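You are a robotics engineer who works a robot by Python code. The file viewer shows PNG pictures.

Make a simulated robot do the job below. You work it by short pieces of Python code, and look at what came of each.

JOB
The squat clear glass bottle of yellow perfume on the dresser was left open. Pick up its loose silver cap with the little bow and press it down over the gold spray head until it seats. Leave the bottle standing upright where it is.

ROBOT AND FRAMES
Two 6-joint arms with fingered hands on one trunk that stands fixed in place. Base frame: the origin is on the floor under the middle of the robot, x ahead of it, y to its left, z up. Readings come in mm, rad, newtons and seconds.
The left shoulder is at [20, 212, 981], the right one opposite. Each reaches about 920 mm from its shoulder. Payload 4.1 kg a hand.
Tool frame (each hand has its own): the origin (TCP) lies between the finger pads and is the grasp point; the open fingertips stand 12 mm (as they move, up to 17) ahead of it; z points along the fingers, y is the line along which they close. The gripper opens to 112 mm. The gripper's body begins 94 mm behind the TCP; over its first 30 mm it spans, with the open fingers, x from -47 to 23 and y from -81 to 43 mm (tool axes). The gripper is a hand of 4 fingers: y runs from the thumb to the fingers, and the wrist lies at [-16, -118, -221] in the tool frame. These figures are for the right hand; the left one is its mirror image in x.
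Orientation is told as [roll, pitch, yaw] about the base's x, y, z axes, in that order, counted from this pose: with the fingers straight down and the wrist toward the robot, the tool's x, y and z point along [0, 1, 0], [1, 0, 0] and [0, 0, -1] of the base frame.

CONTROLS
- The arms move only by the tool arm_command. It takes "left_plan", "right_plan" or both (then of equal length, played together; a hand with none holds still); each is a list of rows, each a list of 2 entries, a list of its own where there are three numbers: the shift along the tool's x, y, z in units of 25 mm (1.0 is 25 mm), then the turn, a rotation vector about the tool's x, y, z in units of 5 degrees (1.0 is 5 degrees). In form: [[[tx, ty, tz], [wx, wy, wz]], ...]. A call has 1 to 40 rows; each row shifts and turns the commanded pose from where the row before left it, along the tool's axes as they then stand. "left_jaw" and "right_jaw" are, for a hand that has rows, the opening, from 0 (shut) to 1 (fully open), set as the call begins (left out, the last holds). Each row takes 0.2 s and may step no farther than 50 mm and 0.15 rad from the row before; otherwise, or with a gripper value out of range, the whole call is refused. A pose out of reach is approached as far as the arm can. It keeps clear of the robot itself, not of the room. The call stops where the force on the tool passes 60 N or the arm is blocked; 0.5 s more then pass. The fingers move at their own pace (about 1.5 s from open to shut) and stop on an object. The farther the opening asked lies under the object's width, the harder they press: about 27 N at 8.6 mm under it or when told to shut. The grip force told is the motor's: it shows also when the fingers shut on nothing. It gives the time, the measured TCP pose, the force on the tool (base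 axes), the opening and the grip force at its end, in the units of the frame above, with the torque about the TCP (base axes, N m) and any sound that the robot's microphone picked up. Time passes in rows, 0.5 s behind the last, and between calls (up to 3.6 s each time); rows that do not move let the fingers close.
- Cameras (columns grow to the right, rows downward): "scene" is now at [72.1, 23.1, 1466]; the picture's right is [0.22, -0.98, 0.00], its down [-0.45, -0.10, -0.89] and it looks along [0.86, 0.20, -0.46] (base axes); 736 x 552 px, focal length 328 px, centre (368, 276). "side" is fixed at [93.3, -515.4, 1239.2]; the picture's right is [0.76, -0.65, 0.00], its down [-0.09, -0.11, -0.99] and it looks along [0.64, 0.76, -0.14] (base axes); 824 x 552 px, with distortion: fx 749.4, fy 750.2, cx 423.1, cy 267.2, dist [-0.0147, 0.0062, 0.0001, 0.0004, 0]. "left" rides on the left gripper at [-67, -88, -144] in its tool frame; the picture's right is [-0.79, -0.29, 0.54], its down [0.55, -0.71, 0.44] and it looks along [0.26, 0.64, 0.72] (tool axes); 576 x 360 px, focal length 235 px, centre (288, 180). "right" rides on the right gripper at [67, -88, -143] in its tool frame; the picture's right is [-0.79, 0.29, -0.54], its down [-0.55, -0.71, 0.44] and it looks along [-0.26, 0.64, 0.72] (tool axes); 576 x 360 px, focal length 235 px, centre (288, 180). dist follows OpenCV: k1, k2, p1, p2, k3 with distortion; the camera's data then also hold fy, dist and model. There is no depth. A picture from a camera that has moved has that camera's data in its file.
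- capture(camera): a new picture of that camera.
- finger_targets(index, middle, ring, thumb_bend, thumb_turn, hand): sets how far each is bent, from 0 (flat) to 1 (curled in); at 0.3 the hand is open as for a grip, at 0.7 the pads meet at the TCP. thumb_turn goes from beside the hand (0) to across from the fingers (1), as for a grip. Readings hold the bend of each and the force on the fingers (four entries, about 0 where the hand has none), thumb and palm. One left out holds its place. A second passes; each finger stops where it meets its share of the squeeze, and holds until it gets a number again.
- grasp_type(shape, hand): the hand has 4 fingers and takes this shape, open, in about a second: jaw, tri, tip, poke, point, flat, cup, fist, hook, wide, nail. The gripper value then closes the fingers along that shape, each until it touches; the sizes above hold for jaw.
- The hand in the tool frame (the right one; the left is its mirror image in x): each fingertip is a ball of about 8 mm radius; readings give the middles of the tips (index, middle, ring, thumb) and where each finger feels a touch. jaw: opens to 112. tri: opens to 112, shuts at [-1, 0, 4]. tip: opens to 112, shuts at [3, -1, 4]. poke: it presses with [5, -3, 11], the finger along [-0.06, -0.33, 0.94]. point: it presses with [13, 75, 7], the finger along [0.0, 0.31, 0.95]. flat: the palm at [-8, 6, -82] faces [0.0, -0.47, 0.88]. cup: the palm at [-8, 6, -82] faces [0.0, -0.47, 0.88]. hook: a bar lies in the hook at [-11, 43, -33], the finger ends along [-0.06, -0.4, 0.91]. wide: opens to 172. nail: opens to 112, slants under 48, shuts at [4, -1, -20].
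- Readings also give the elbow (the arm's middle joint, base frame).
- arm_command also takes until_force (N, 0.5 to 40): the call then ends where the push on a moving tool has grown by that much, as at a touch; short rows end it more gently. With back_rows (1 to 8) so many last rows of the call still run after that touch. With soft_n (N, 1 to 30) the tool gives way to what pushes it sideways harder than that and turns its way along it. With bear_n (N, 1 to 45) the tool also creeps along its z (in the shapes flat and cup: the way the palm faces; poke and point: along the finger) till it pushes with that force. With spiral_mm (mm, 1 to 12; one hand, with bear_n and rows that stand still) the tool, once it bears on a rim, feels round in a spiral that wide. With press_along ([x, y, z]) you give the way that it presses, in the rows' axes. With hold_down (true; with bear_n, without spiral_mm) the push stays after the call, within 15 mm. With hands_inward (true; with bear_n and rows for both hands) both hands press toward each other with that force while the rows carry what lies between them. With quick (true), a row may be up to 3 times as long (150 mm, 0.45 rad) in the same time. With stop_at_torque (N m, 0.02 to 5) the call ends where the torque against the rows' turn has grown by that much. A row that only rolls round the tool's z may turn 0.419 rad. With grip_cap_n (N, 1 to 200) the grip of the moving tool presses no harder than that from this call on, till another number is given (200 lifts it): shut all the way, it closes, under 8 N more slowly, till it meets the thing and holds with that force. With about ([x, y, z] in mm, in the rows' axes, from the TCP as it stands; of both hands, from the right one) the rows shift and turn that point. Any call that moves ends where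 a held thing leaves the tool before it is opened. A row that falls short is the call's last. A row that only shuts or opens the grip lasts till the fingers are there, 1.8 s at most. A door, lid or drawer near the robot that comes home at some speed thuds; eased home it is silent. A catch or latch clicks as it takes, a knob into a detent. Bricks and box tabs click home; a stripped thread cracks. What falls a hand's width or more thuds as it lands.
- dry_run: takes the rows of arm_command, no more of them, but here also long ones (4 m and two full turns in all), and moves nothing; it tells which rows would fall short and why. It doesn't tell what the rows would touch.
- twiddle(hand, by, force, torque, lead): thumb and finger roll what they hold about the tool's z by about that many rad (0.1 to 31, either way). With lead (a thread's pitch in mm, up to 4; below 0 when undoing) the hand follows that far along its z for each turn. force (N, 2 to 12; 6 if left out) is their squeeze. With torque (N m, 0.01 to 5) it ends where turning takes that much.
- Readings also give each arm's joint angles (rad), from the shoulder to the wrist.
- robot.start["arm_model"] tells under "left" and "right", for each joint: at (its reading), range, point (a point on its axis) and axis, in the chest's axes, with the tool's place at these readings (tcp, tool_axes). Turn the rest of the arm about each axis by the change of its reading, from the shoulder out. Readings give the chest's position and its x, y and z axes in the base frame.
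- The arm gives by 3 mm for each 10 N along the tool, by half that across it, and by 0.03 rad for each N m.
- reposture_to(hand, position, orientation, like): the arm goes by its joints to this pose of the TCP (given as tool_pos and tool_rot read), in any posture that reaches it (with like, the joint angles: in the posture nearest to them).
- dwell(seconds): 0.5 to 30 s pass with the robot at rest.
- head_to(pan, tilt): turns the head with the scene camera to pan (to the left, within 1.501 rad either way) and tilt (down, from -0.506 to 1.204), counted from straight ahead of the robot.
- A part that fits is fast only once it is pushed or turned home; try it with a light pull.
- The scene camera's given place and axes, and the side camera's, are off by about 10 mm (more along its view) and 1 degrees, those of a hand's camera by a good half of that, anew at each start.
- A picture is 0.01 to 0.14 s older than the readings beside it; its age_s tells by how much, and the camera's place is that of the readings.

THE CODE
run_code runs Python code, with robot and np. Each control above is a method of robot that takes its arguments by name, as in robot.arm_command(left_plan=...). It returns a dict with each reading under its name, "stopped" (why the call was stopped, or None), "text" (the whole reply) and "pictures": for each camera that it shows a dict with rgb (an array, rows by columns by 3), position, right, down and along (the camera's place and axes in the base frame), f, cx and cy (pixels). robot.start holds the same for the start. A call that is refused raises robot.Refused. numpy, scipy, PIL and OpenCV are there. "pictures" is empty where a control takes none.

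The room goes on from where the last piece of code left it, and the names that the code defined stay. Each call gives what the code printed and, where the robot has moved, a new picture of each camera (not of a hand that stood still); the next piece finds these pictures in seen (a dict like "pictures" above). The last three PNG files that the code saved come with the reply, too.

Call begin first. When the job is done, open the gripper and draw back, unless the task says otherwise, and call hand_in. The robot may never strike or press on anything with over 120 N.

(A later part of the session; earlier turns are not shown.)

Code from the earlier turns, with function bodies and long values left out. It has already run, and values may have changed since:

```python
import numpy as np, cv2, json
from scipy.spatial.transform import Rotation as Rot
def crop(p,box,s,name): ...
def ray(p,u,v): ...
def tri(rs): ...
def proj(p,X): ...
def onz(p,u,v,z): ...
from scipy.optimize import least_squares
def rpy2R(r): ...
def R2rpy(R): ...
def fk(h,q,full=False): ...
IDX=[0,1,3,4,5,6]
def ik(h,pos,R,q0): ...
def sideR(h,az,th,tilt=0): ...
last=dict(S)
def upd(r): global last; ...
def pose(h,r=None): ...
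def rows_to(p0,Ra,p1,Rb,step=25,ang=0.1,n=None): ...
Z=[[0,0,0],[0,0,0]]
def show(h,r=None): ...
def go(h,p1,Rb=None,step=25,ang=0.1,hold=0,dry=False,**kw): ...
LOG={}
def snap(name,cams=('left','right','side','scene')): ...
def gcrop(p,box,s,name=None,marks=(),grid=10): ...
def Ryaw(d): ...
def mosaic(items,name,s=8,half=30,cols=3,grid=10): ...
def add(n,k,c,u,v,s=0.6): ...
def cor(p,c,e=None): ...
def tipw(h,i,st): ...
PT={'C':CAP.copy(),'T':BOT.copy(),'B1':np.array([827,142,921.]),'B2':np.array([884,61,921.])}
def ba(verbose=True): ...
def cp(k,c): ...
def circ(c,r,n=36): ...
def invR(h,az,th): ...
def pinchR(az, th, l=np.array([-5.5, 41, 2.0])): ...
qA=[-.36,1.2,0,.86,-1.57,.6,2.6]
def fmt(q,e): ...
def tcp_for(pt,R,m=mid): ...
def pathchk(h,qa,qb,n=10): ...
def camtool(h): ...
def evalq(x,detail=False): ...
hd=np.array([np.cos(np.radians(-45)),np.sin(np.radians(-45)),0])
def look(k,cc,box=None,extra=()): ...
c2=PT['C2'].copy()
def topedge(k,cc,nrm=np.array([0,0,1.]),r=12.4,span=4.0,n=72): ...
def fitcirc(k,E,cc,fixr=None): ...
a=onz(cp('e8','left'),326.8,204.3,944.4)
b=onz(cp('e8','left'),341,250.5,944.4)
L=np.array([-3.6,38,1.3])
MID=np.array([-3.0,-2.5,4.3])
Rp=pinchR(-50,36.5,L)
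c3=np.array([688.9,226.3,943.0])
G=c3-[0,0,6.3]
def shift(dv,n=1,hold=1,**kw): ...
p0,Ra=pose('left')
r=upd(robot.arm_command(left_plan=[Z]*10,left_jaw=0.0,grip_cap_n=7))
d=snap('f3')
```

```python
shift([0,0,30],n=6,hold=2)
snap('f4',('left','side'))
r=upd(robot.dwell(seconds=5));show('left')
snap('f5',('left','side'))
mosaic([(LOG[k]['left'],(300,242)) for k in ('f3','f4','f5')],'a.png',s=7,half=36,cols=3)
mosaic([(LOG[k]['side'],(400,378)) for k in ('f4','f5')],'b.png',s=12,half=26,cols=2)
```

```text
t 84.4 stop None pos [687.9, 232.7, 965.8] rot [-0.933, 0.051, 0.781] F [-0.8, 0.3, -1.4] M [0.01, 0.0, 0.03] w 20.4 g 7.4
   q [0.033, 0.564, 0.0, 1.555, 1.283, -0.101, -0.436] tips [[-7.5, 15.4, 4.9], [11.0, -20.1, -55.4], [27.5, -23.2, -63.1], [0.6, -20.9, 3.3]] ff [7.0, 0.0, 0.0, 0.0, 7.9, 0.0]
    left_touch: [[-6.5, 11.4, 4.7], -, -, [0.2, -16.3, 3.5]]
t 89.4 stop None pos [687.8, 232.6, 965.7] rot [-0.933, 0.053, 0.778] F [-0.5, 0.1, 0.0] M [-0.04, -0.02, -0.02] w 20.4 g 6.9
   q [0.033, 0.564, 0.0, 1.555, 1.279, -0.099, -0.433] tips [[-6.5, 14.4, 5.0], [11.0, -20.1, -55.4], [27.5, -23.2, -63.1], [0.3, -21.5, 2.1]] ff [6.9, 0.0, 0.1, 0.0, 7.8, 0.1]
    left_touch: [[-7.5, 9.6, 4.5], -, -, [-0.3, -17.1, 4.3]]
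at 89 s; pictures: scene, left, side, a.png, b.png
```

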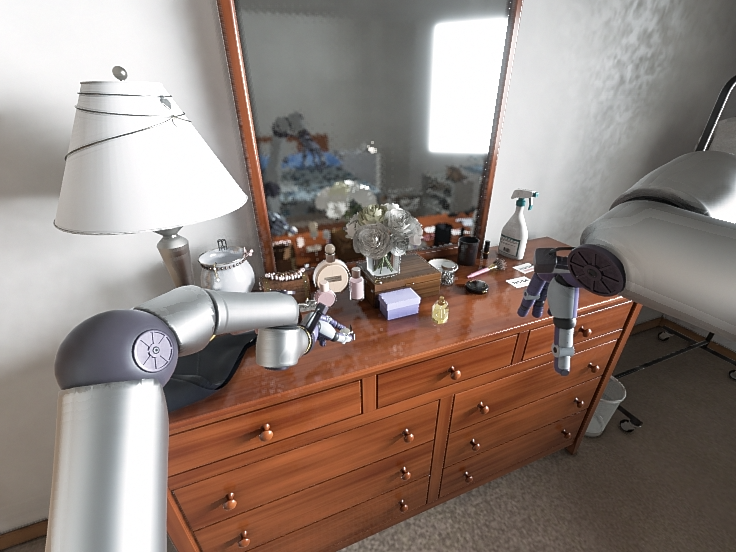

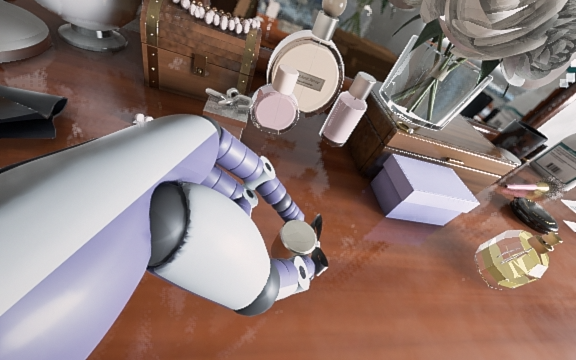

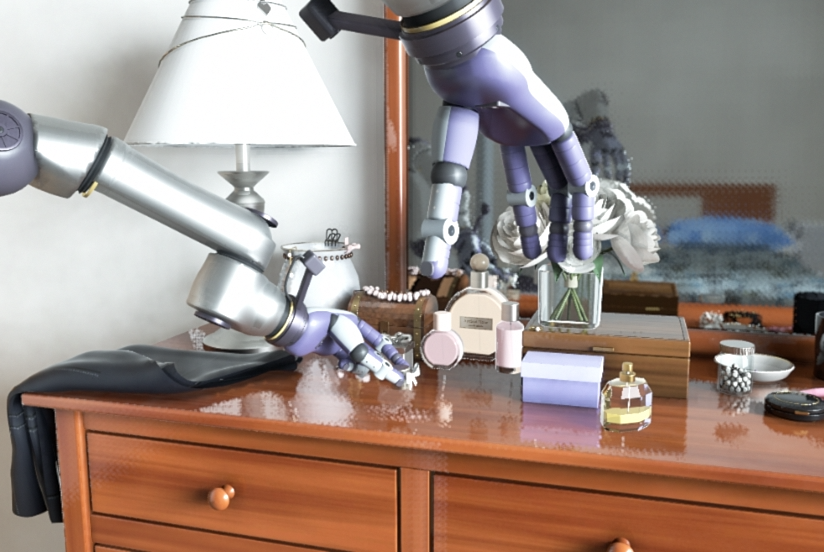

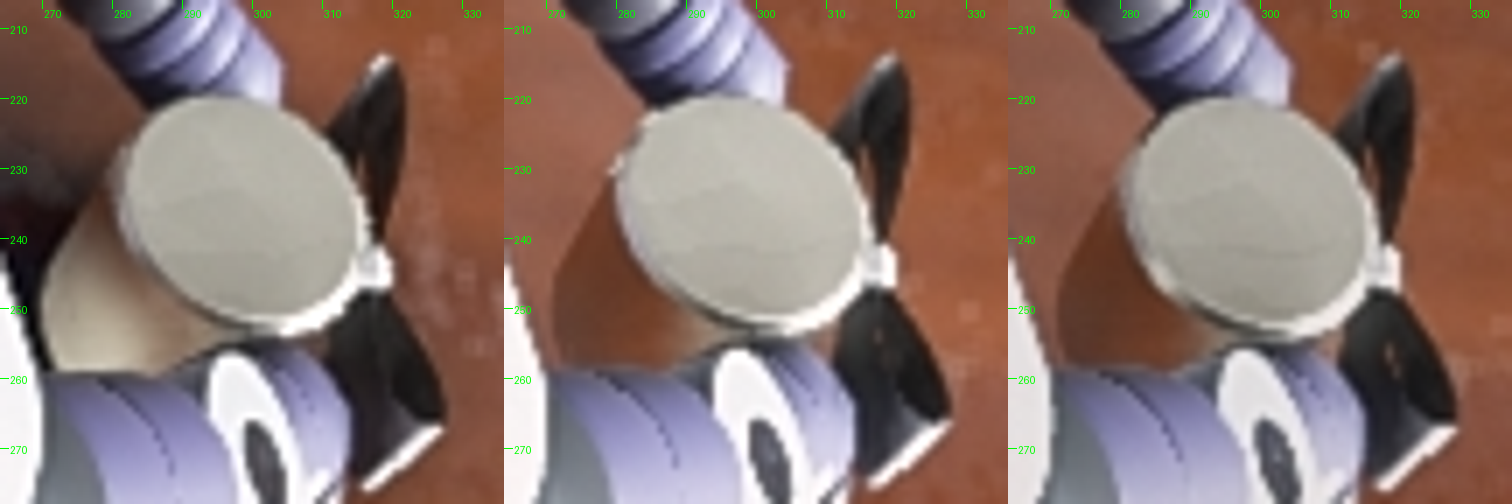

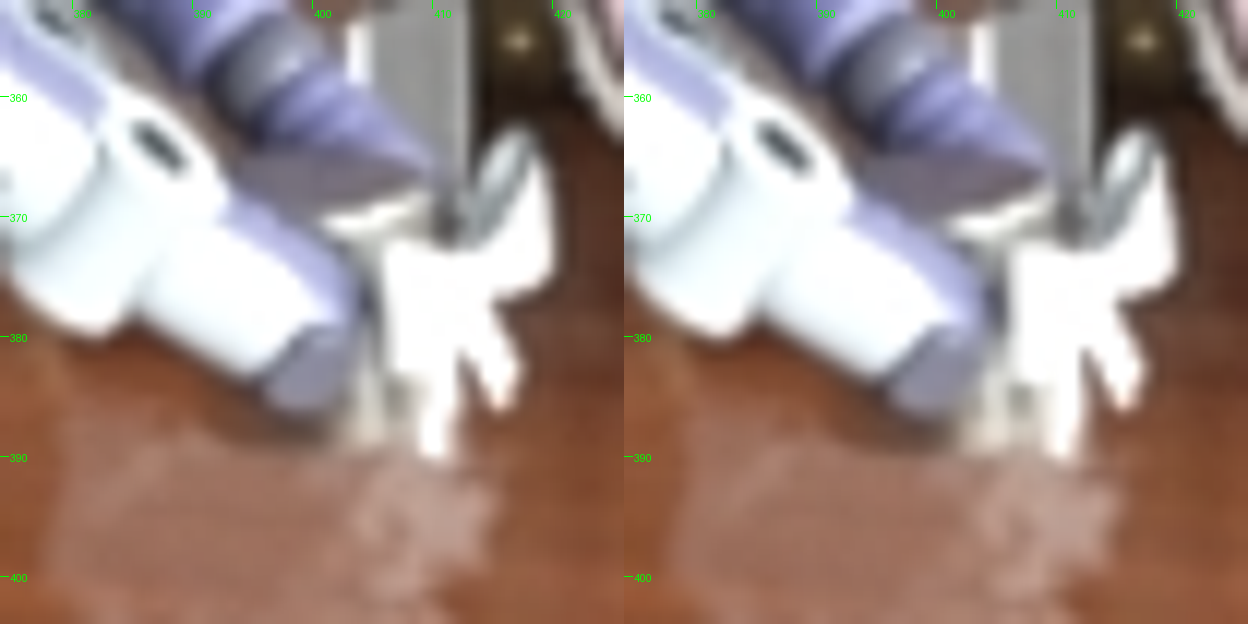

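```python
Rb=pinchR(-38,36.5,L)
go('left',tcp_for([678,228,985],Rb,MID),Rb,step=8,ang=.04)
go('left',tcp_for([668,232,1050],Rb,MID),Rb,step=12)
Rs=pinchR(-46,36.5,L)
PA=tcp_for([785,45,1095],Rs,MID);qa,e=ik('left',PA,Rs,qA);print(qa,e)
pathchk('left',last['left_joint angles'],qa,8)
```

```text
t 91.2 stop None pos [673.8, 233.9, 985.3] rot [-0.933, 0.054, 0.988] F [0.7, 0.1, -0.3] M [-0.01, 0.03, 0.02] w 20.4 g 7.2
   q [-0.072, 0.513, 0.0, 1.637, 1.319, -0.372, -0.307] tips [[-6.5, 14.4, 5.0], [11.0, -20.1, -55.4], [27.5, -23.2, -63.1], [0.3, -21.5, 2.1]] ff [6.9, 0.0, 0.1, 0.0, 7.8, 0.1]
    left_touch: [[-6.8, 9.6, 3.3], -, -, [-0.6, -16.4, 4.0]]
t 92.8 stop None pos [665.8, 235.7, 1049.7] rot [-0.932, 0.056, 0.989] F [-0.6, 0.2, -0.8] M [0.02, 0.04, 0.0] w 20.4 g 6.6
   q [-0.051, 0.408, 0.0, 1.566, 1.778, -0.351, -0.806] tips [[-6.5, 14.4, 5.0], [11.0, -20.1, -55.4], [27.5, -23.2, -63.1], [0.3, -21.5, 2.1]] ff [7.1, 0.1, 0.0, 0.0, 7.9, 0.0]
    left_touch: [[-7.5, 9.2, 4.1], -, -, [-0.8, -16.3, 4.4]]
[-0.354  0.788  0.     1.301 -1.478  0.492  2.556] 2.326957705671779e-13
0.0 [ 666.  236. 1050.] z [ 0.65 -0.47 -0.59] wrist [ 448.  246. 1174.]
0.1 [ 694.  214. 1069.] z [ 0.69 -0.55 -0.47] wrist [ 462.  249. 1160.]
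0.2 [ 710.  180. 1081.] z [ 0.63 -0.67 -0.4 ] wrist [ 481.  251. 1155.]
0.4 [ 718.  143. 1083.] z [ 0.52 -0.77 -0.38] wrist [ 503.  249. 1158.]
0.5 [ 722.  112. 1076.] z [ 0.41 -0.81 -0.42] wrist [ 525.  238. 1169.]
0.6 [ 729.   91. 1066.] z [ 0.34 -0.8  -0.49] wrist [ 546.  216. 1185.]
0.8 [ 742.   77. 1061.] z [ 0.35 -0.74 -0.57] wrist [ 561.  182. 1201.]
0.9 [ 761.   67. 1069.] z [ 0.44 -0.65 -0.62] wrist [ 569.  139. 1214.]
1.0 [ 783.   50. 1095.] z [ 0.58 -0.55 -0.59] wrist [ 568.   90. 1220.]
at 93 s; pictures: scene, left, side
```

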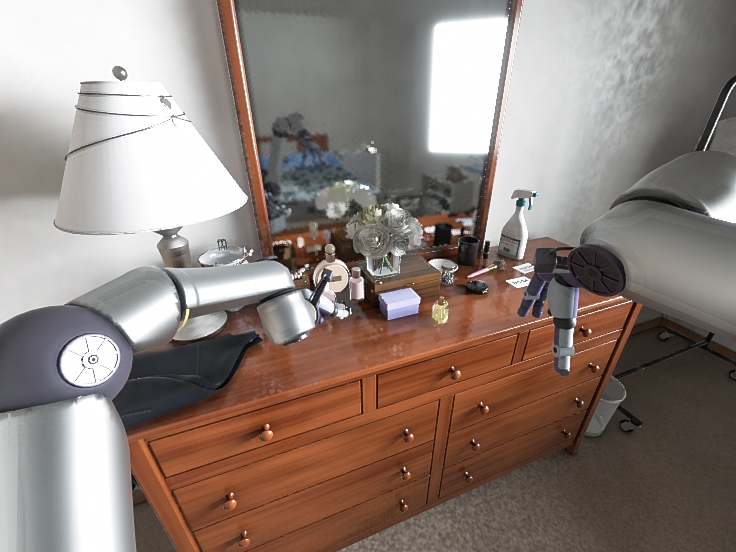

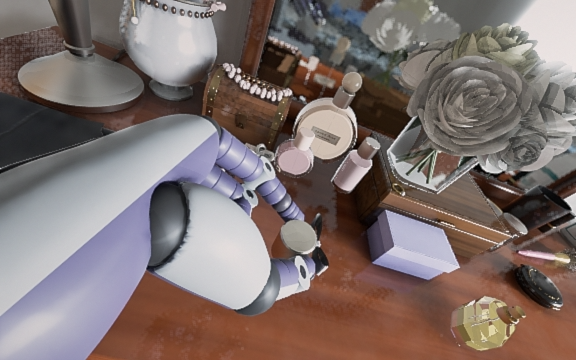

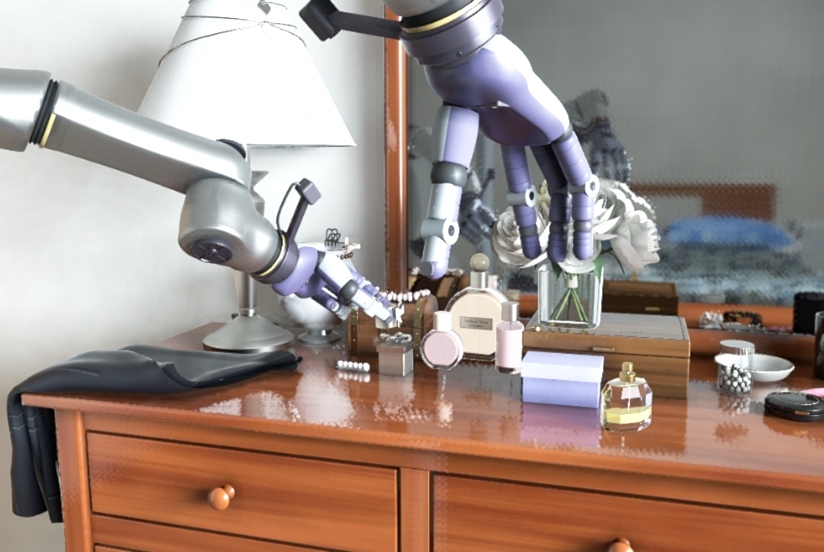

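```python
snap('f6')
r=upd(robot.reposture_to(hand='left',position=PA.tolist(),orientation=R2rpy(Rs).tolist(),like=qa.tolist()));show('left')
go('left',tcp_for([835,15,1045],Rs,MID),Rs,step=12,hold=2)
d=snap('g1')
mosaic([(LOG[k]['left'],(300,242)) for k in ('f2','f5','g1')],'a.png',s=7,half=36,cols=3)
gcrop(d['side'],(560,300,660,400),10,'b.png')
```

```text
Traceback (most recent call last):
  File "code37", line 3, in <module>
    r=upd(robot.reposture_to(hand='left',position=PA.tolist(),orientation=R2rpy(Rs).tolist(),like=qa.tolist()));show('left')
          ~~~~~~~~~~~~~~~~~~^^^^^^^^^^^^^^^^^^^^^^^^^^^^^^^^^^^^^^^^^^^^^^^^^^^^^^^^^^^^^^^^^^^^^^^^^^^^^^^^^^
Refused: it found no way there; nothing moved
at 93 s; pictures: scene, side
```

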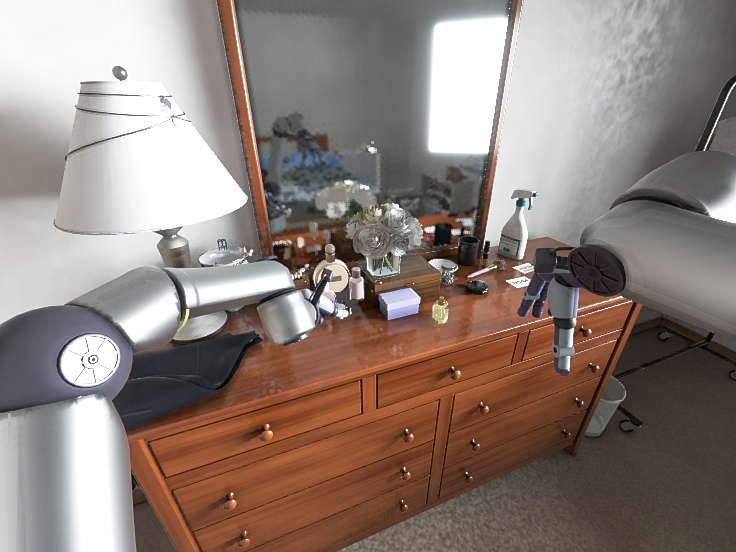

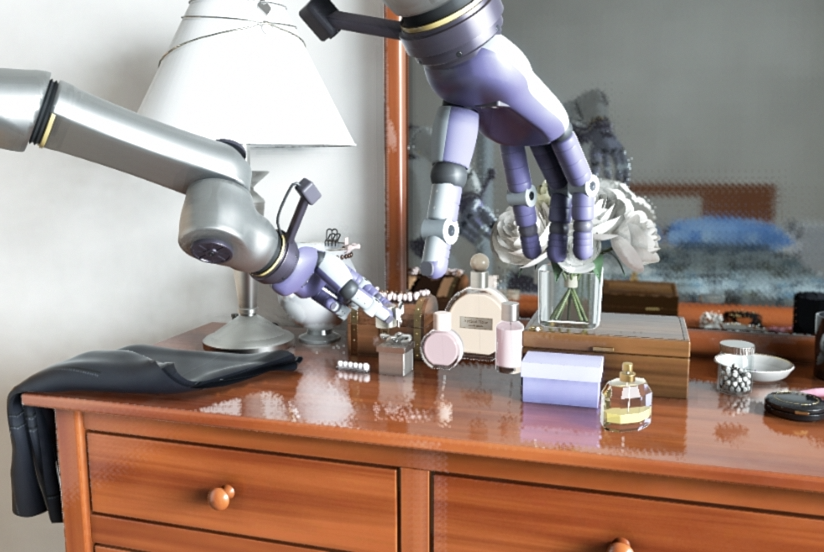

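```python
q_start=np.array(last['left_joint angles'])
for t in (0.25,0.6,0.8,1.0):
    q=q_start*(1-t)+qa*t;p,R=fk('left',q)
    try:
        r=upd(robot.reposture_to(hand='left',position=p.tolist(),orientation=R2rpy(R).tolist(),like=q.tolist()));print(t,q);show('left')
    except robot.Refused as e:
        print(t,'refused',e);break
    if r['stopped'] or np.abs(np.array(r['left_joint angles'])-q).max()>0.5: break
```

```text
0.25 [-0.127  0.503  0.     1.5    0.964 -0.14   0.034]
t 94.5 stop None pos [710.5, 180.1, 1081.9] rot [-1.162, 0.002, 0.758] F [0.0, -0.4, -0.7] M [-0.01, -0.01, -0.01] w 20.4 g 7.7
   q [-0.129, 0.504, 0.0, 1.501, 0.962, -0.147, 0.037] tips [[-6.5, 14.4, 5.0], [11.0, -20.1, -55.4], [27.5, -23.2, -63.1], [-0.9, -21.9, 2.8]] ff [6.9, 0.0, 0.0, 0.0, 7.9, 0.1]
    left_touch: [[-7.4, 10.1, 4.6], -, -, [-0.4, -16.7, 4.0]]
0.6 refused it found no way there; nothing moved
at 95 s; pictures: scene, left, side
```

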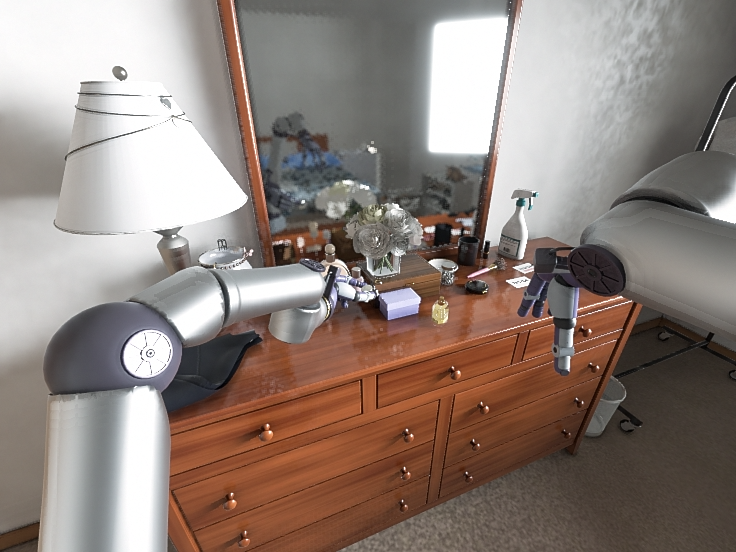

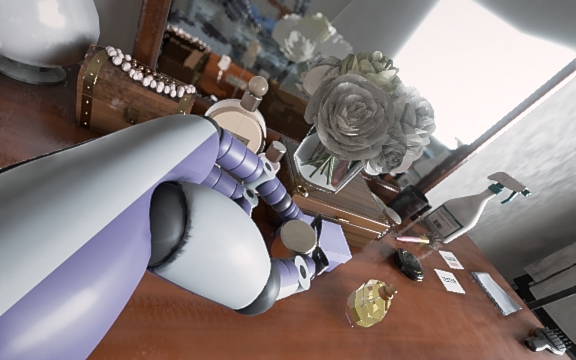

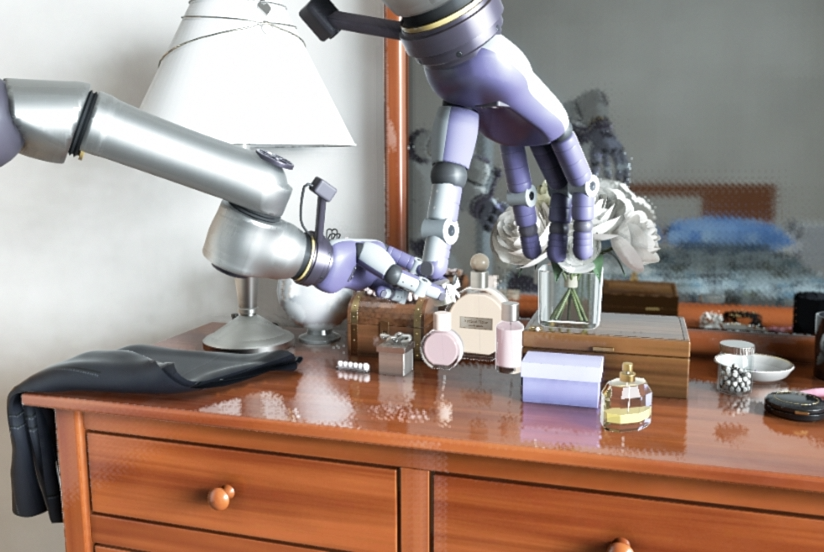

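```python
def jrows(qlist):
    p0,Ra=fk('left',qlist[0]);rows=[]
    for q in qlist[1:]:
        p1,Rb=fk('left',q);rows+=rows_to(p0,Ra,p1,Rb,n=1);p0,Ra=p1,Rb
    return rows
qn=np.array(last['left_joint angles'])
ql=[qn*(1-t)+qa*t for t in np.linspace(0,1,25)]
print(robot.dry_run(left_plan=jrows(ql))['text'])
p0,Ra=pose('left')
print(robot.dry_run(left_plan=rows_to(p0,Ra,PA,Rs,n=20))['text'])
ctl,Ctl=camtool('left')
for q in ql[::3]:
    p,R,pts=fk('left',q,True);c=p+R@ctl
    a,b=pts[4],pts[5];print(q[IDX].round(2),'cam',c.round(),'fore',a.round(),b.round(),'wr',pts[6].round())
```

```text
every row is in reach
left fingertips at the last pose, as now bent (base frame): [[798.0, 56.0, 1098.0], [731.0, 69.0, 1121.0], [716.0, 78.0, 1112.0], [770.0, 32.0, 1096.0]]
every row is in reach
left fingertips at the last pose, as now bent (base frame): [[799.0, 56.0, 1096.0], [732.0, 69.0, 1120.0], [717.0, 77.0, 1111.0], [771.0, 31.0, 1095.0]]
[-0.13  0.5   1.5   0.96 -0.15  0.04] cam [ 575.  195. 1198.] fore [ 326.  279. 1279.] [ 481.  250. 1154.] wr [ 547.  242. 1132.]
[-0.16  0.54  1.48  0.66 -0.07  0.35] cam [ 585.  186. 1201.] fore [ 335.  266. 1274.] [ 497.  249. 1156.] wr [ 561.  233. 1134.]
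[-0.19  0.57  1.45  0.35  0.01  0.67] cam [ 599.  174. 1204.] fore [ 344.  253. 1269.] [ 514.  244. 1163.] wr [ 575.  222. 1137.]
[-0.21  0.61  1.43  0.05  0.09  0.98] cam [ 615.  158. 1207.] fore [ 352.  239. 1264.] [ 531.  232. 1173.] wr [ 589.  208. 1142.]
[-0.24  0.65  1.4  -0.26  0.17  1.3 ] cam [ 631.  138. 1209.] fore [ 359.  225. 1259.] [ 546.  215. 1185.] wr [ 601.  191. 1149.]
[-0.27  0.68  1.38 -0.56  0.25  1.61] cam [ 648.  117. 1212.] fore [ 366.  210. 1254.] [ 558.  191. 1197.] wr [ 611.  171. 1157.]
[-0.3   0.72  1.35 -0.87  0.33  1.93] cam [ 661.   93. 1217.] fore [ 372.  195. 1248.] [ 566.  162. 1208.] wr [ 620.  148. 1166.]
[-0.33  0.75  1.33 -1.17  0.41  2.24] cam [ 671.   68. 1225.] fore [ 377.  179. 1242.] [ 570.  127. 1216.] wr [ 626.  121. 1175.]
[-0.35  0.79  1.3  -1.48  0.49  2.56] cam [ 673.   40. 1237.] fore [ 382.  163. 1236.] [ 568.   90. 1220.] wr [ 628.   91. 1184.]
at 95 s; pictures: scene, side
```

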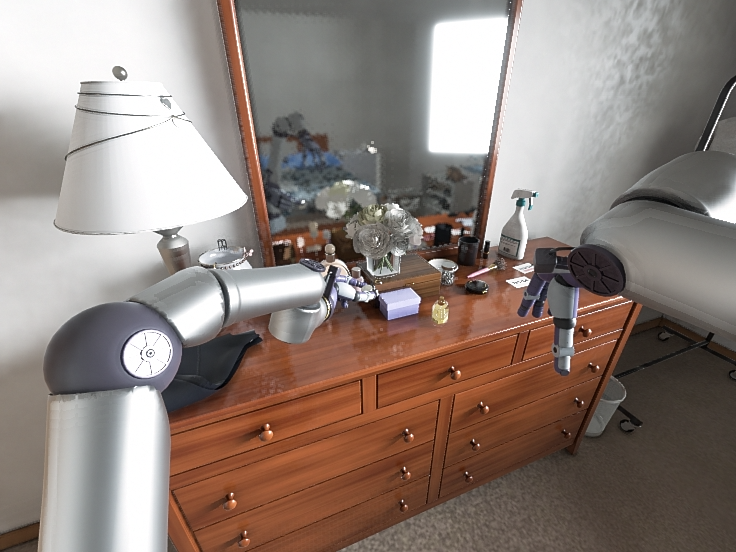

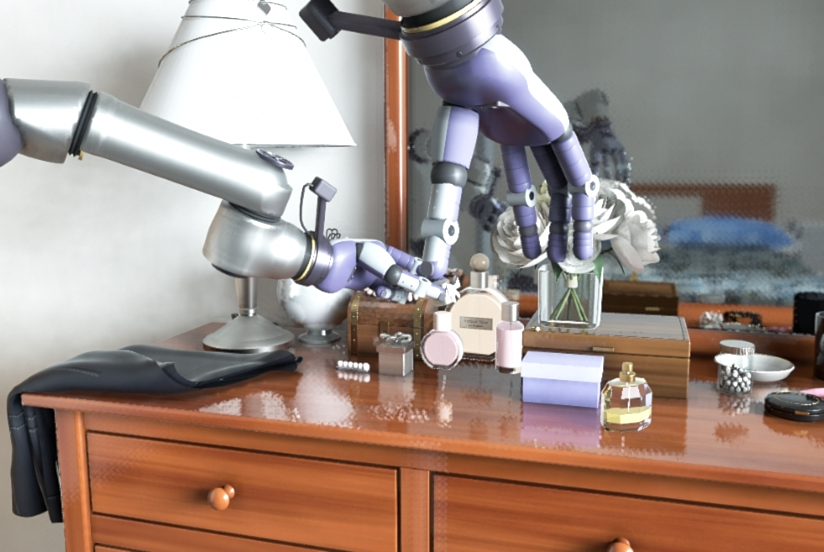

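```python
r=upd(robot.arm_command(left_plan=jrows(ql[:13])+[Z]));show('left');print(ql[12])
```

```text
t 97.8 stop None pos [728.0, 90.2, 1067.2] rot [-1.049, 0.2, 0.518] F [0.4, -0.1, 0.2] M [-0.01, -0.02, 0.03] w 20.4 g 6.7
   q [-0.241, 0.648, 0.0, 1.389, -0.223, 0.182, 1.26] tips [[-6.5, 14.4, 5.0], [11.0, -20.1, -55.4], [27.5, -23.2, -63.1], [-0.9, -21.9, 2.8]] ff [6.9, 0.0, 0.1, 0.0, 7.9, 0.0]
    left_touch: [[-6.6, 10.6, 3.4], -, -, [-0.8, -17.0, 4.2]]
[-0.242  0.646  0.     1.401 -0.258  0.173  1.296]
at 98 s; pictures: scene, left, side
```

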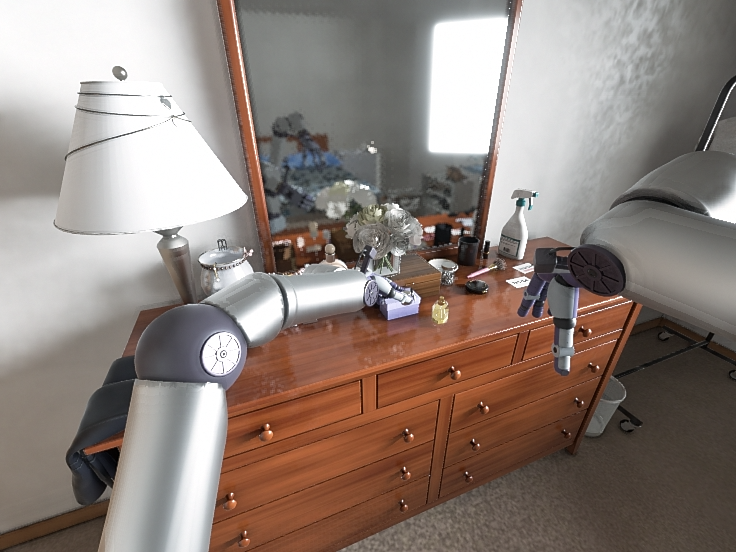

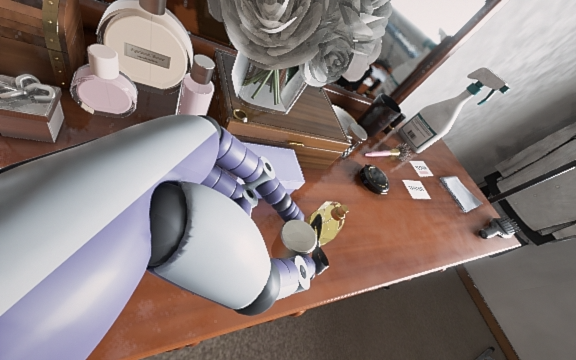

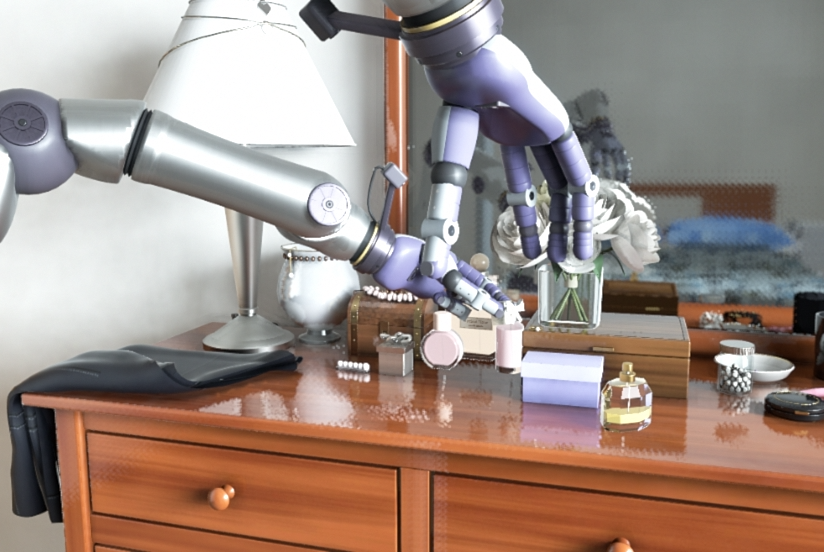

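```python
snap('g0')
qn=np.array(last['left_joint angles'])
ql2=[qn*(1-t)+qa*t for t in np.linspace(0,1,13)]
r=upd(robot.arm_command(left_plan=jrows(ql2)+[Z]));show('left')
go('left',tcp_for([838,18,1038],Rs,MID),Rs,step=12,hold=2)
d=snap('g1')
mosaic([(LOG[k]['left'],(300,242)) for k in ('f2','f5','g1')],'a.png',s=7,half=36,cols=3)
gcrop(d['side'],(560,300,660,400),10,'b.png')
```

```text
t 100.7 stop None pos [781.5, 49.8, 1095.6] rot [-0.931, 0.059, 0.851] F [0.2, -0.2, -1.5] M [0.01, 0.01, 0.03] w 20.0 g 6.8
   q [-0.356, 0.785, 0.0, 1.299, -1.459, 0.494, 2.538] tips [[-6.9, 15.6, 5.0], [11.0, -20.1, -55.4], [27.5, -23.2, -63.1], [-0.1, -21.8, 3.3]] ff [7.0, 0.0, 0.0, 0.1, 8.1, 0.0]
    left_touch: [[-6.7, 9.9, 3.5], -, -, [0.7, -16.8, 3.8]]
t 102.5 stop None pos [836.3, 24.0, 1038.7] rot [-0.933, 0.055, 0.848] F [-0.5, -0.7, -0.7] M [-0.03, -0.03, 0.0] w 20.0 g 6.6
   q [-0.342, 1.035, 0.0, 0.998, -1.382, 0.487, 2.436] tips [[-6.9, 15.6, 5.0], [11.0, -20.1, -55.4], [27.5, -23.2, -63.1], [-0.1, -21.8, 3.3]] ff [7.0, 0.1, 0.0, 0.1, 8.0, 0.0]
    left_touch: [[-6.7, 10.5, 4.3], -, -, [-0.4, -17.7, 4.1]]
at 103 s; pictures: scene, left, side, a.png, b.png
```

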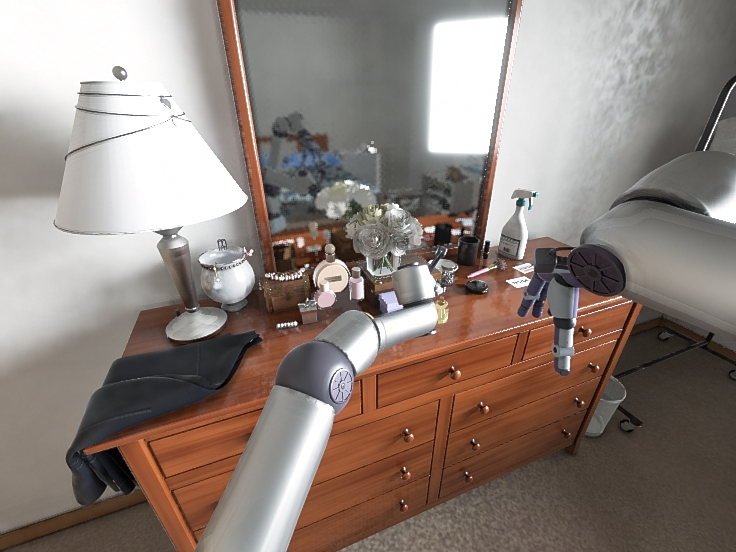

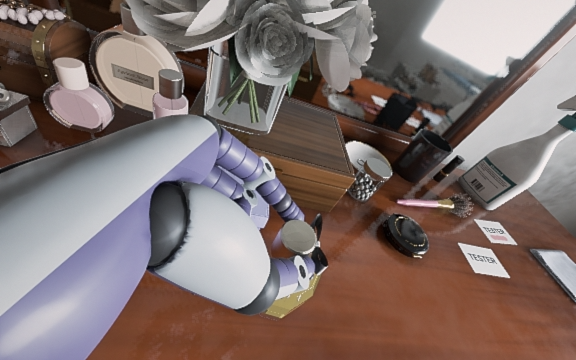

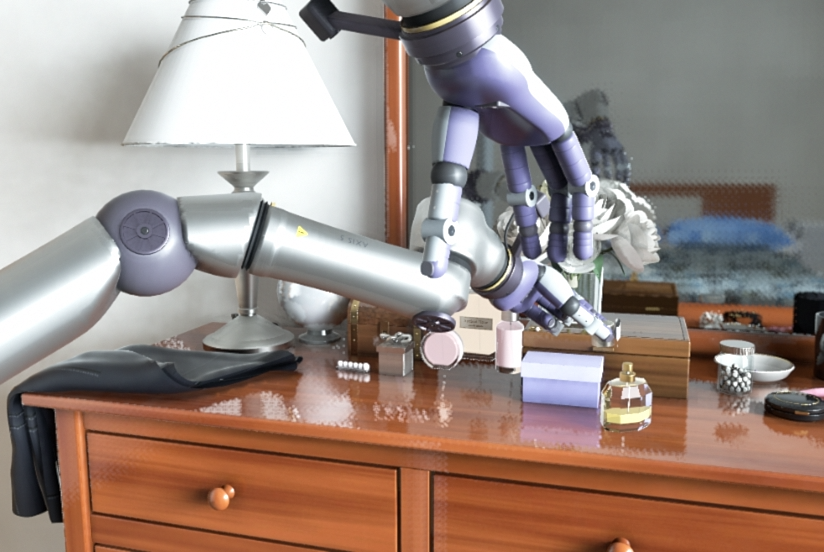

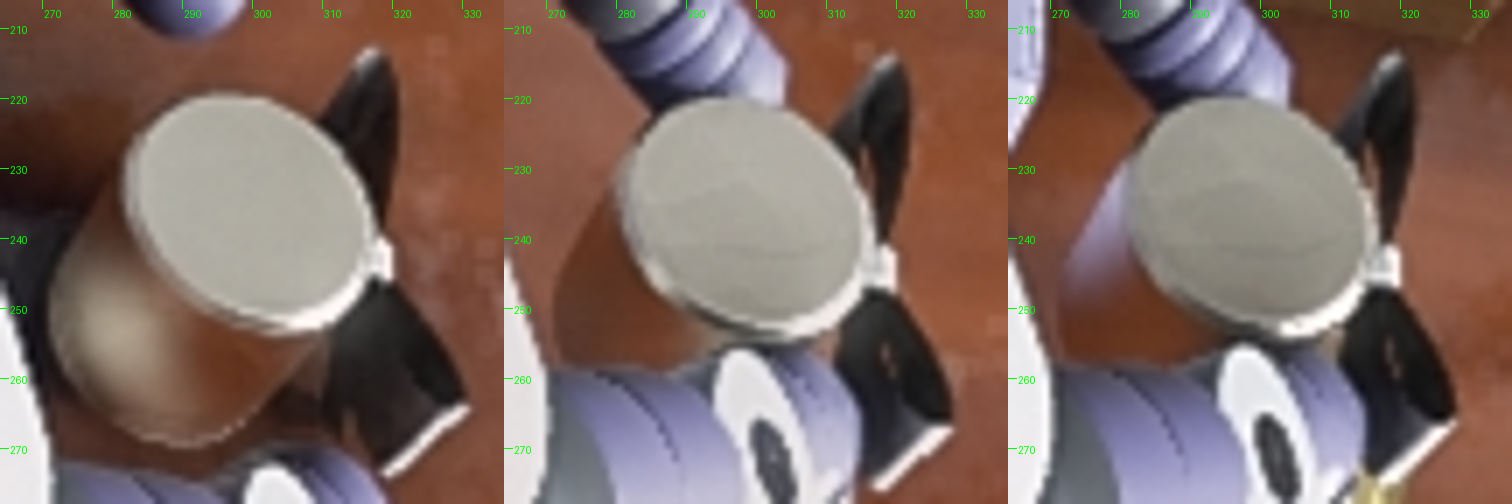

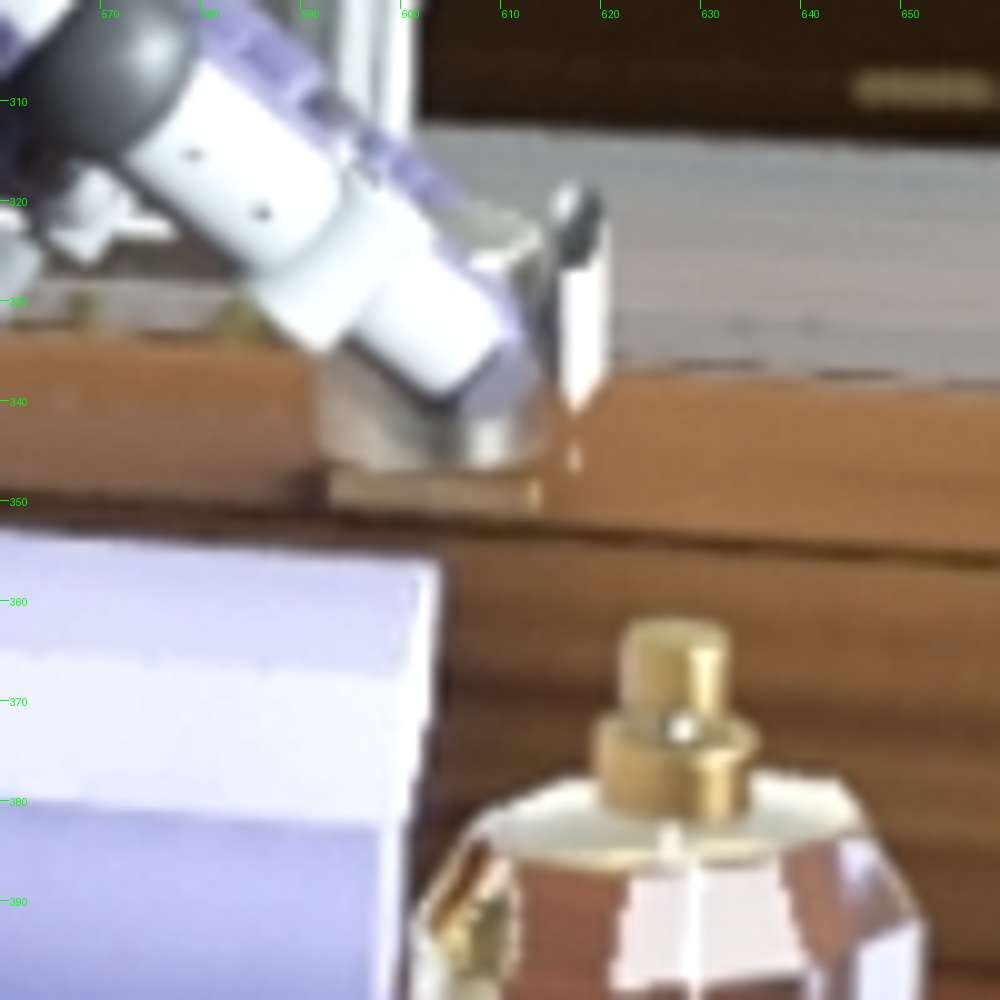

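```python
mosaic([(LOG[k]['left'],(300,243)) for k in ('f2','g1')],'a.png',s=10,half=36,cols=2,grid=5)
mosaic([(LOG['f2']['side'],(405,398)),(LOG['f6']['side'],(392,317)),(LOG['g1']['side'],(606,332))],'b.png',s=14,half=18,cols=3,grid=5)
```

```text
at 103 s; pictures: a.png, b.png
```

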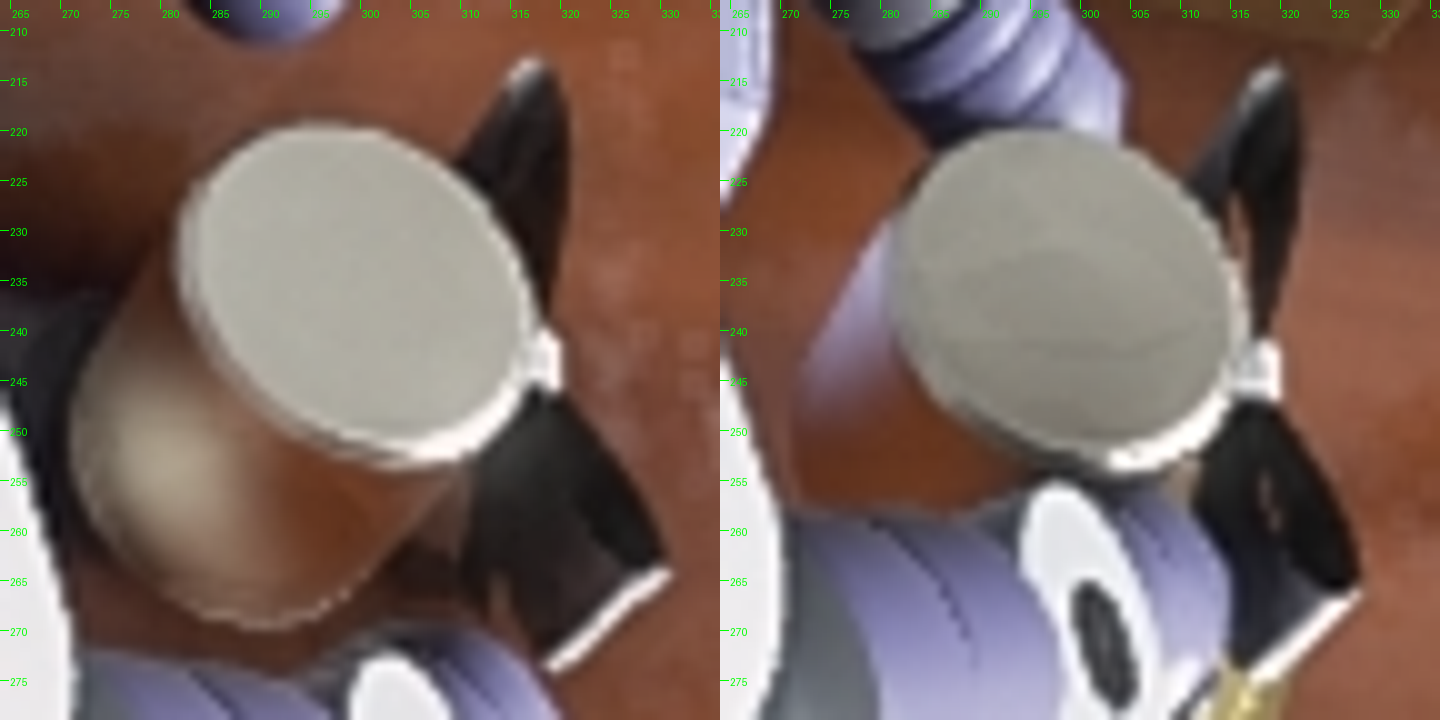

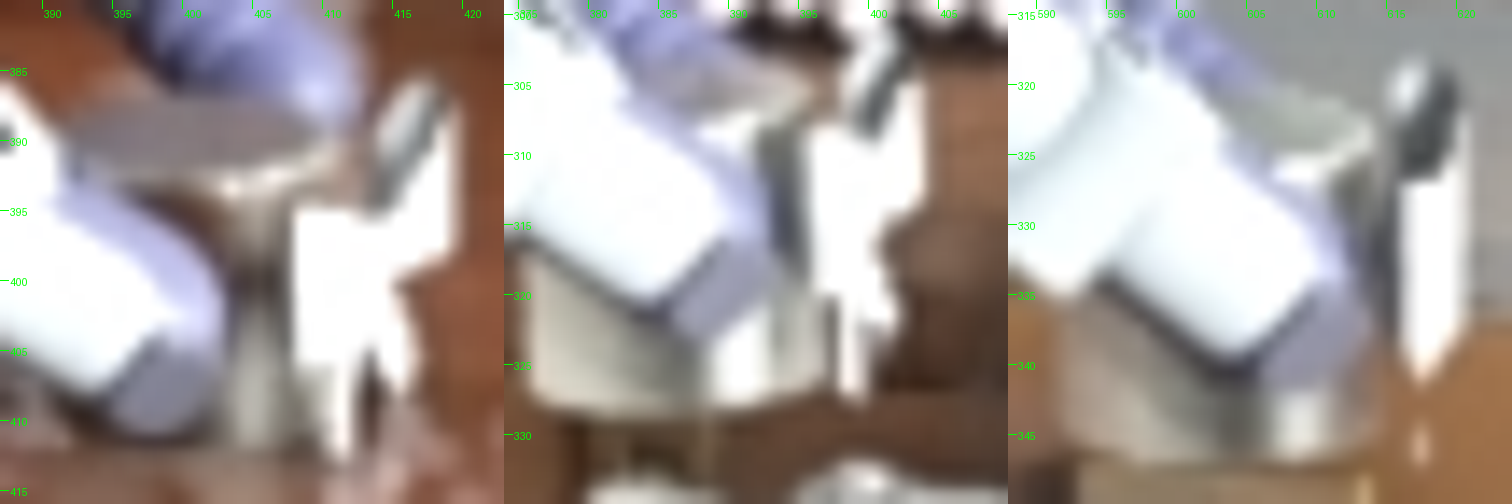

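```python
ang=np.linspace(0,2*np.pi,180,endpoint=False);UC=np.c_[np.cos(ang),np.sin(ang),0*ang]
def projN(p,X): return np.array([proj(p,x) for x in X])
def projV(p,X):
    d=X-p['position'];z=d@p['along'];x=d@p['right']/z;y=d@p['down']/z
    if 'dist' in p:
        r2=x*x+y*y;k=p['dist'];s=1+k[0]*r2+k[1]*r2*r2
        x,y=x*s+2*k[2]*x*y+k[3]*(r2+2*x*x),y*s+k[2]*(r2+2*y*y)+2*k[3]*x*y
    return np.c_[p['cx']+p['f']*x,p['cy']+p.get('fy',p['f'])*y]
def feats(p,c,Rc,m):
    fw,hw,zt,zb,rad,H=m
    W=c+np.array([[fw,hw,zt],[fw,-hw,zt],[fw,-hw,zb]])@Rc.T
    top=projV(p,c+(rad*UC-[0,0,.6])@Rc.T);bot=projV(p,c+(rad*UC-[0,0,H])@Rc.T);w=projV(p,W)
    return dict(W1u=w[0,0],W1v=w[0,1],W2u=w[1,0],W2v=w[1,1],W3u=w[2,0],W3v=w[2,1],tl=top[:,0].min(),tr=top[:,0].max(),tt=top[:,1].min(),tb=top[:,1].max(),bl=bot[:,0].min(),br=bot[:,0].max(),bb=bot[:,1].max())
O_level={('f2','left'):dict(W1u=317.2,W1v=213.0,W2u=330.8,W2v=264.1,W3u=319.0,W3v=273.9,tl=281.4,tr=317.7,tt=219.2,tb=254.1,bl=270.8,bb=270.0),
         ('f2','side'):dict(W1u=417.3,W1v=385.6,W2u=408.4,W2v=394.6,W3u=408.4,W3v=406,tr=411,tt=386.7,bb=412.4)}
O_held={('g1','left'):dict(W1u=318.9,W1v=213.6,W2u=327.7,W2v=266.3,W3u=317.0,W3v=275.2,tl=280.3,tr=316.8,tt=219.7,tb=254.6,bl=271.3),
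        ('g1','side'):dict(W1u=617.8,W1v=318.5,tr=614.2,bl=591.6,br=614.3,bb=347.0,W2v=326.8),
        ('f6','side'):dict(W2u=396.3,W2v=307.9,W3u=396.7,W3v=320,tr=396.1,bl=375.7,br=397,bb=328.7)}
pf,Rf=pose('left',LOG['f2']['state'])
def res(x):
    m=x[:6];c=x[6:9];Rc=Rot.from_euler('z',x[9]).as_matrix()
    ct_=x[10:13];Rt_=Rf.T@Rot.from_rotvec(x[13:16]).as_matrix()@Rc
    r=list((m-[17.1,20.5,1.2,-14.2,13.1,26])/[.7,.7,.7,1,.3,.6])+[(c[2]-943)/.7];j=16
    for grp,held in ((O_level,0),(O_held,1)):
        for (k,cam),o in grp.items():
            p=cp(k,cam)
            if held:
                p0,Ra=pose('left',LOG[k]['state']);F=feats(p,p0+Ra@ct_,Ra@Rt_,m)
            else: F=feats(p,c,Rc,m)
            off=np.zeros(2)
            if cam=='side': off=x[j:j+2];j+=2;r+=list(off/.7)
            for n,v in o.items(): r.append((F[n]+(off[0] if n in('tl','tr','bl','br') or n[-1]=='u' else off[1])-v)/.3)
    return np.array(r)
x0=np.r_[17.1,20.5,1.2,-14.2,13.1,26,c3,np.radians(-54),Rf.T@(c3-pf),0,0,0,np.zeros(6)]
s=least_squares(res,x0);sd=np.sqrt(np.diag(np.linalg.inv(s.jac.T@s.jac)))
print('model',s.x[:6],'level',s.x[6:9],np.degrees(s.x[9]));print('top in tool',s.x[10:13],sd[10:13],'rot',np.degrees(s.x[13:16]),np.degrees(sd[13:16]),'offs',s.x[16:]);print(s.fun.round(1))
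MOD=s.x[:6].copy();CT=s.x[10:13].copy();RT=Rf.T@Rot.from_rotvec(s.x[13:16]).as_matrix()@Rot.from_euler('z',s.x[9]).as_matrix()
AX=RT[:,2];CB=CT-MOD[5]*AX
p0,Ra=pose('left');print('axis now',Ra@AX,'bottom centre',p0+Ra@CB,'CB',CB)
```

```text
model [ 17.408  20.765   1.442 -14.505  13.617  26.322] level [689.555 225.208 944.507] -55.19361601799244
top in tool [-9.19  -3.778 -1.629] [0.251 0.297 0.538] rot [-0.882 -2.269 -4.096] [0.413 0.446 0.464] offs [-1.477  0.608 -0.295  0.066 -0.186  0.163]
[ 0.4  0.4  0.3 -0.3  1.7  0.5  2.2  0.9 -1.2 -3.7  0.7  1.5 -0.3  0.8 -0.3  1.1  0.5  0.4 -0.3 -2.1  0.9 -0.4 -1.8  1.2 -0.6  1.2  1.3 -1.2  0.8 -0.1  0.4
  0.3 -2.1 -0.3  1.9  0.1  0.5  0.3 -0.3  0.2 -1.1 -0.4  0.1 -0.3 -0.1  0.6 -0.4  0.3  1.  -1.  -0.3  0.2  0.1  0.1  0.6  1.2 -0.3 -0.  -0.3 -1.4]
axis now [-0.043  0.019  0.999] bottom centre [ 838.35    18.268 1020.956] CB [11.191 -1.963 14.927]
at 103 s; pictures: none, as the robot has not moved
```

```python
def levelR(R,frac=1.0):
    a=R@AX;v=np.cross(a,[0,0,1]);return Rot.from_rotvec(frac*v/np.linalg.norm(v)*np.arcsin(np.linalg.norm(v))).as_matrix()@R
T=PT['T'].copy()
for az in (-43,-46,-49):
  for fr in (0,.4,.7,1):
    R=levelR(pinchR(az,36.5,L),fr)
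    print(az,fr,'above',fmt(*ik('left',T+[0,0,4]-R@CB,R,qA)),'collar',fmt(*ik('left',T-[0,0,12]-R@CB,R,qA)),'seated',fmt(*ik('left',T-[0,0,21]-R@CB,R,qA)))
R1=levelR(Rs,0.4)
for off in ([-30,34,4],[-25,36,4],[-35,20,4]):
    pp=T+off-R1@CB;cam=dict(LOG['g1']['left']);cam['position']=pp+R1@ctl;cam['right'],cam['down'],cam['along']=(R1@Ctl).T
    print(off,proj(cor(cam,'left'),T))
```

```text
-43 0 above [-0.39  1.24  0.62 -1.16  0.62  2.21] ok collar [-0.37  1.22  0.73 -1.28  0.57  2.35] ok seated [-0.36  1.22  0.78 -1.34  0.56  2.42] ok
-43 0.4 above [-0.4   1.32  0.43 -1.02  0.7   2.04] X0.9 collar [-0.38  1.26  0.63 -1.17  0.62  2.22] ok seated [-0.37  1.24  0.69 -1.23  0.59  2.3 ] ok
-43 0.7 above [-0.4   1.32  0.43 -1.01  0.7   2.03] X2.9 collar [-0.4   1.34  0.43 -1.02  0.7   2.04] ok seated [-0.38  1.28  0.61 -1.14  0.63  2.2 ] ok
-43 1 above [-0.4   1.32  0.43 -1.01  0.71  2.02] X5.0 collar [-0.4   1.33  0.43 -1.01  0.7   2.03] X2.1 seated [-0.39  1.35  0.43 -1.02  0.7   2.04] X0.5
-46 0 above [-0.38  1.23  0.64 -1.12  0.57  2.15] ok collar [-0.36  1.21  0.75 -1.24  0.52  2.29] ok seated [-0.35  1.2   0.79 -1.31  0.5   2.36] ok
-46 0.4 above [-0.39  1.31  0.43 -0.95  0.66  1.95] X0.5 collar [-0.37  1.24  0.65 -1.13  0.57  2.16] ok seated [-0.36  1.23  0.71 -1.2   0.54  2.24] ok
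-46 0.7 above [-0.39  1.31  0.43 -0.95  0.67  1.94] X2.5 collar [-0.38  1.29  0.52 -1.01  0.63  2.02] ok seated [-0.37  1.26  0.63 -1.1   0.58  2.13] ok
-46 1 above [-0.39  1.31  0.43 -0.94  0.68  1.93] X4.6 collar [-0.39  1.33  0.43 -0.95  0.67  1.94] X1.6 seated [-0.38  1.34  0.43 -0.95  0.66  1.95] X0.1
-49 0 above [-0.37  1.23  0.62 -1.03  0.54  2.04] ok collar [-0.35  1.2   0.74 -1.17  0.48  2.19] ok seated [-0.34  1.2   0.79 -1.25  0.45  2.27] ok
-49 0.4 above [-0.38  1.3   0.42 -0.88  0.63  1.85] X0.8 collar [-0.36  1.24  0.64 -1.05  0.53  2.05] ok seated [-0.35  1.23  0.7  -1.12  0.5   2.13] ok
-49 0.7 above [-0.38  1.3   0.42 -0.87  0.64  1.84] X2.8 collar [-0.37  1.3   0.48 -0.92  0.61  1.9 ] ok seated [-0.36  1.26  0.61 -1.03  0.55  2.02] ok
-49 1 above [-0.38  1.3   0.42 -0.87  0.65  1.84] X4.8 collar [-0.38  1.32  0.42 -0.88  0.64  1.85] X1.8 seated [-0.37  1.33  0.42 -0.88  0.63  1.85] X0.3
[-30, 34, 4] [337.041 254.454]
[-25, 36, 4] [336.891 260.257]
[-35, 20, 4] [325.71  240.216]
at 103 s; pictures: none, as the robot has not moved
```

```python
R1=pinchR(-46,36.5,L)
go('left',T+[-30,34,5]-R1@CB,R1,step=6,hold=2,until_force=3)
d=snap('g2')
def capmarks(k,cam,n=24):
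    p=cp(k,cam);p0,Ra=pose('left',LOG[k]['state']);c=p0+Ra@CT;Rc=Ra@RT
    U=UC[::180//n]
    return [tuple(x) for x in projV(p,c+(13.3*U-[0,0,.6])@Rc.T)]+[tuple(x) for x in projV(p,c+(13.3*U-[0,0,26.2])@Rc.T)]
def headmarks(k,cam,T,n=18):
    p=cp(k,cam);U=UC[::180//n]
    return [(*x,(0,255,255)) for r_,z_ in ((6.3,0),(9.6,-12),(9.6,-21.5)) for x in projV(p,T+r_*U+[0,0,z_])]
def view(k,marks=True):
    gcrop(LOG[k]['left'],(255,195,365,295),9,'a.png',capmarks(k,'left')+headmarks(k,'left',T) if marks else ())
    gcrop(LOG[k]['side'],(570,325,665,405),12,'b.png',capmarks(k,'side',12)+headmarks(k,'side',T,9) if marks else ())
view('g2')
```

```text
t 104.2 stop None pos [825.2, 34.5, 1020.9] rot [-0.936, 0.054, 0.856] F [0.2, 1.0, -1.2] M [0.0, 0.0, 0.03] w 20.0 g 6.7
   q [-0.3, 0.983, 0.0, 1.159, -1.616, 0.449, 2.679] tips [[-6.9, 15.6, 5.0], [11.0, -20.1, -55.4], [27.5, -23.2, -63.1], [-0.1, -21.8, 3.3]] ff [7.0, 0.0, 0.0, 0.0, 8.0, 0.0]
    left_touch: [[-7.1, 10.0, 4.3], -, -, [-0.4, -16.3, 2.9]]
at 104 s; pictures: scene, left, side, a.png, b.png
```

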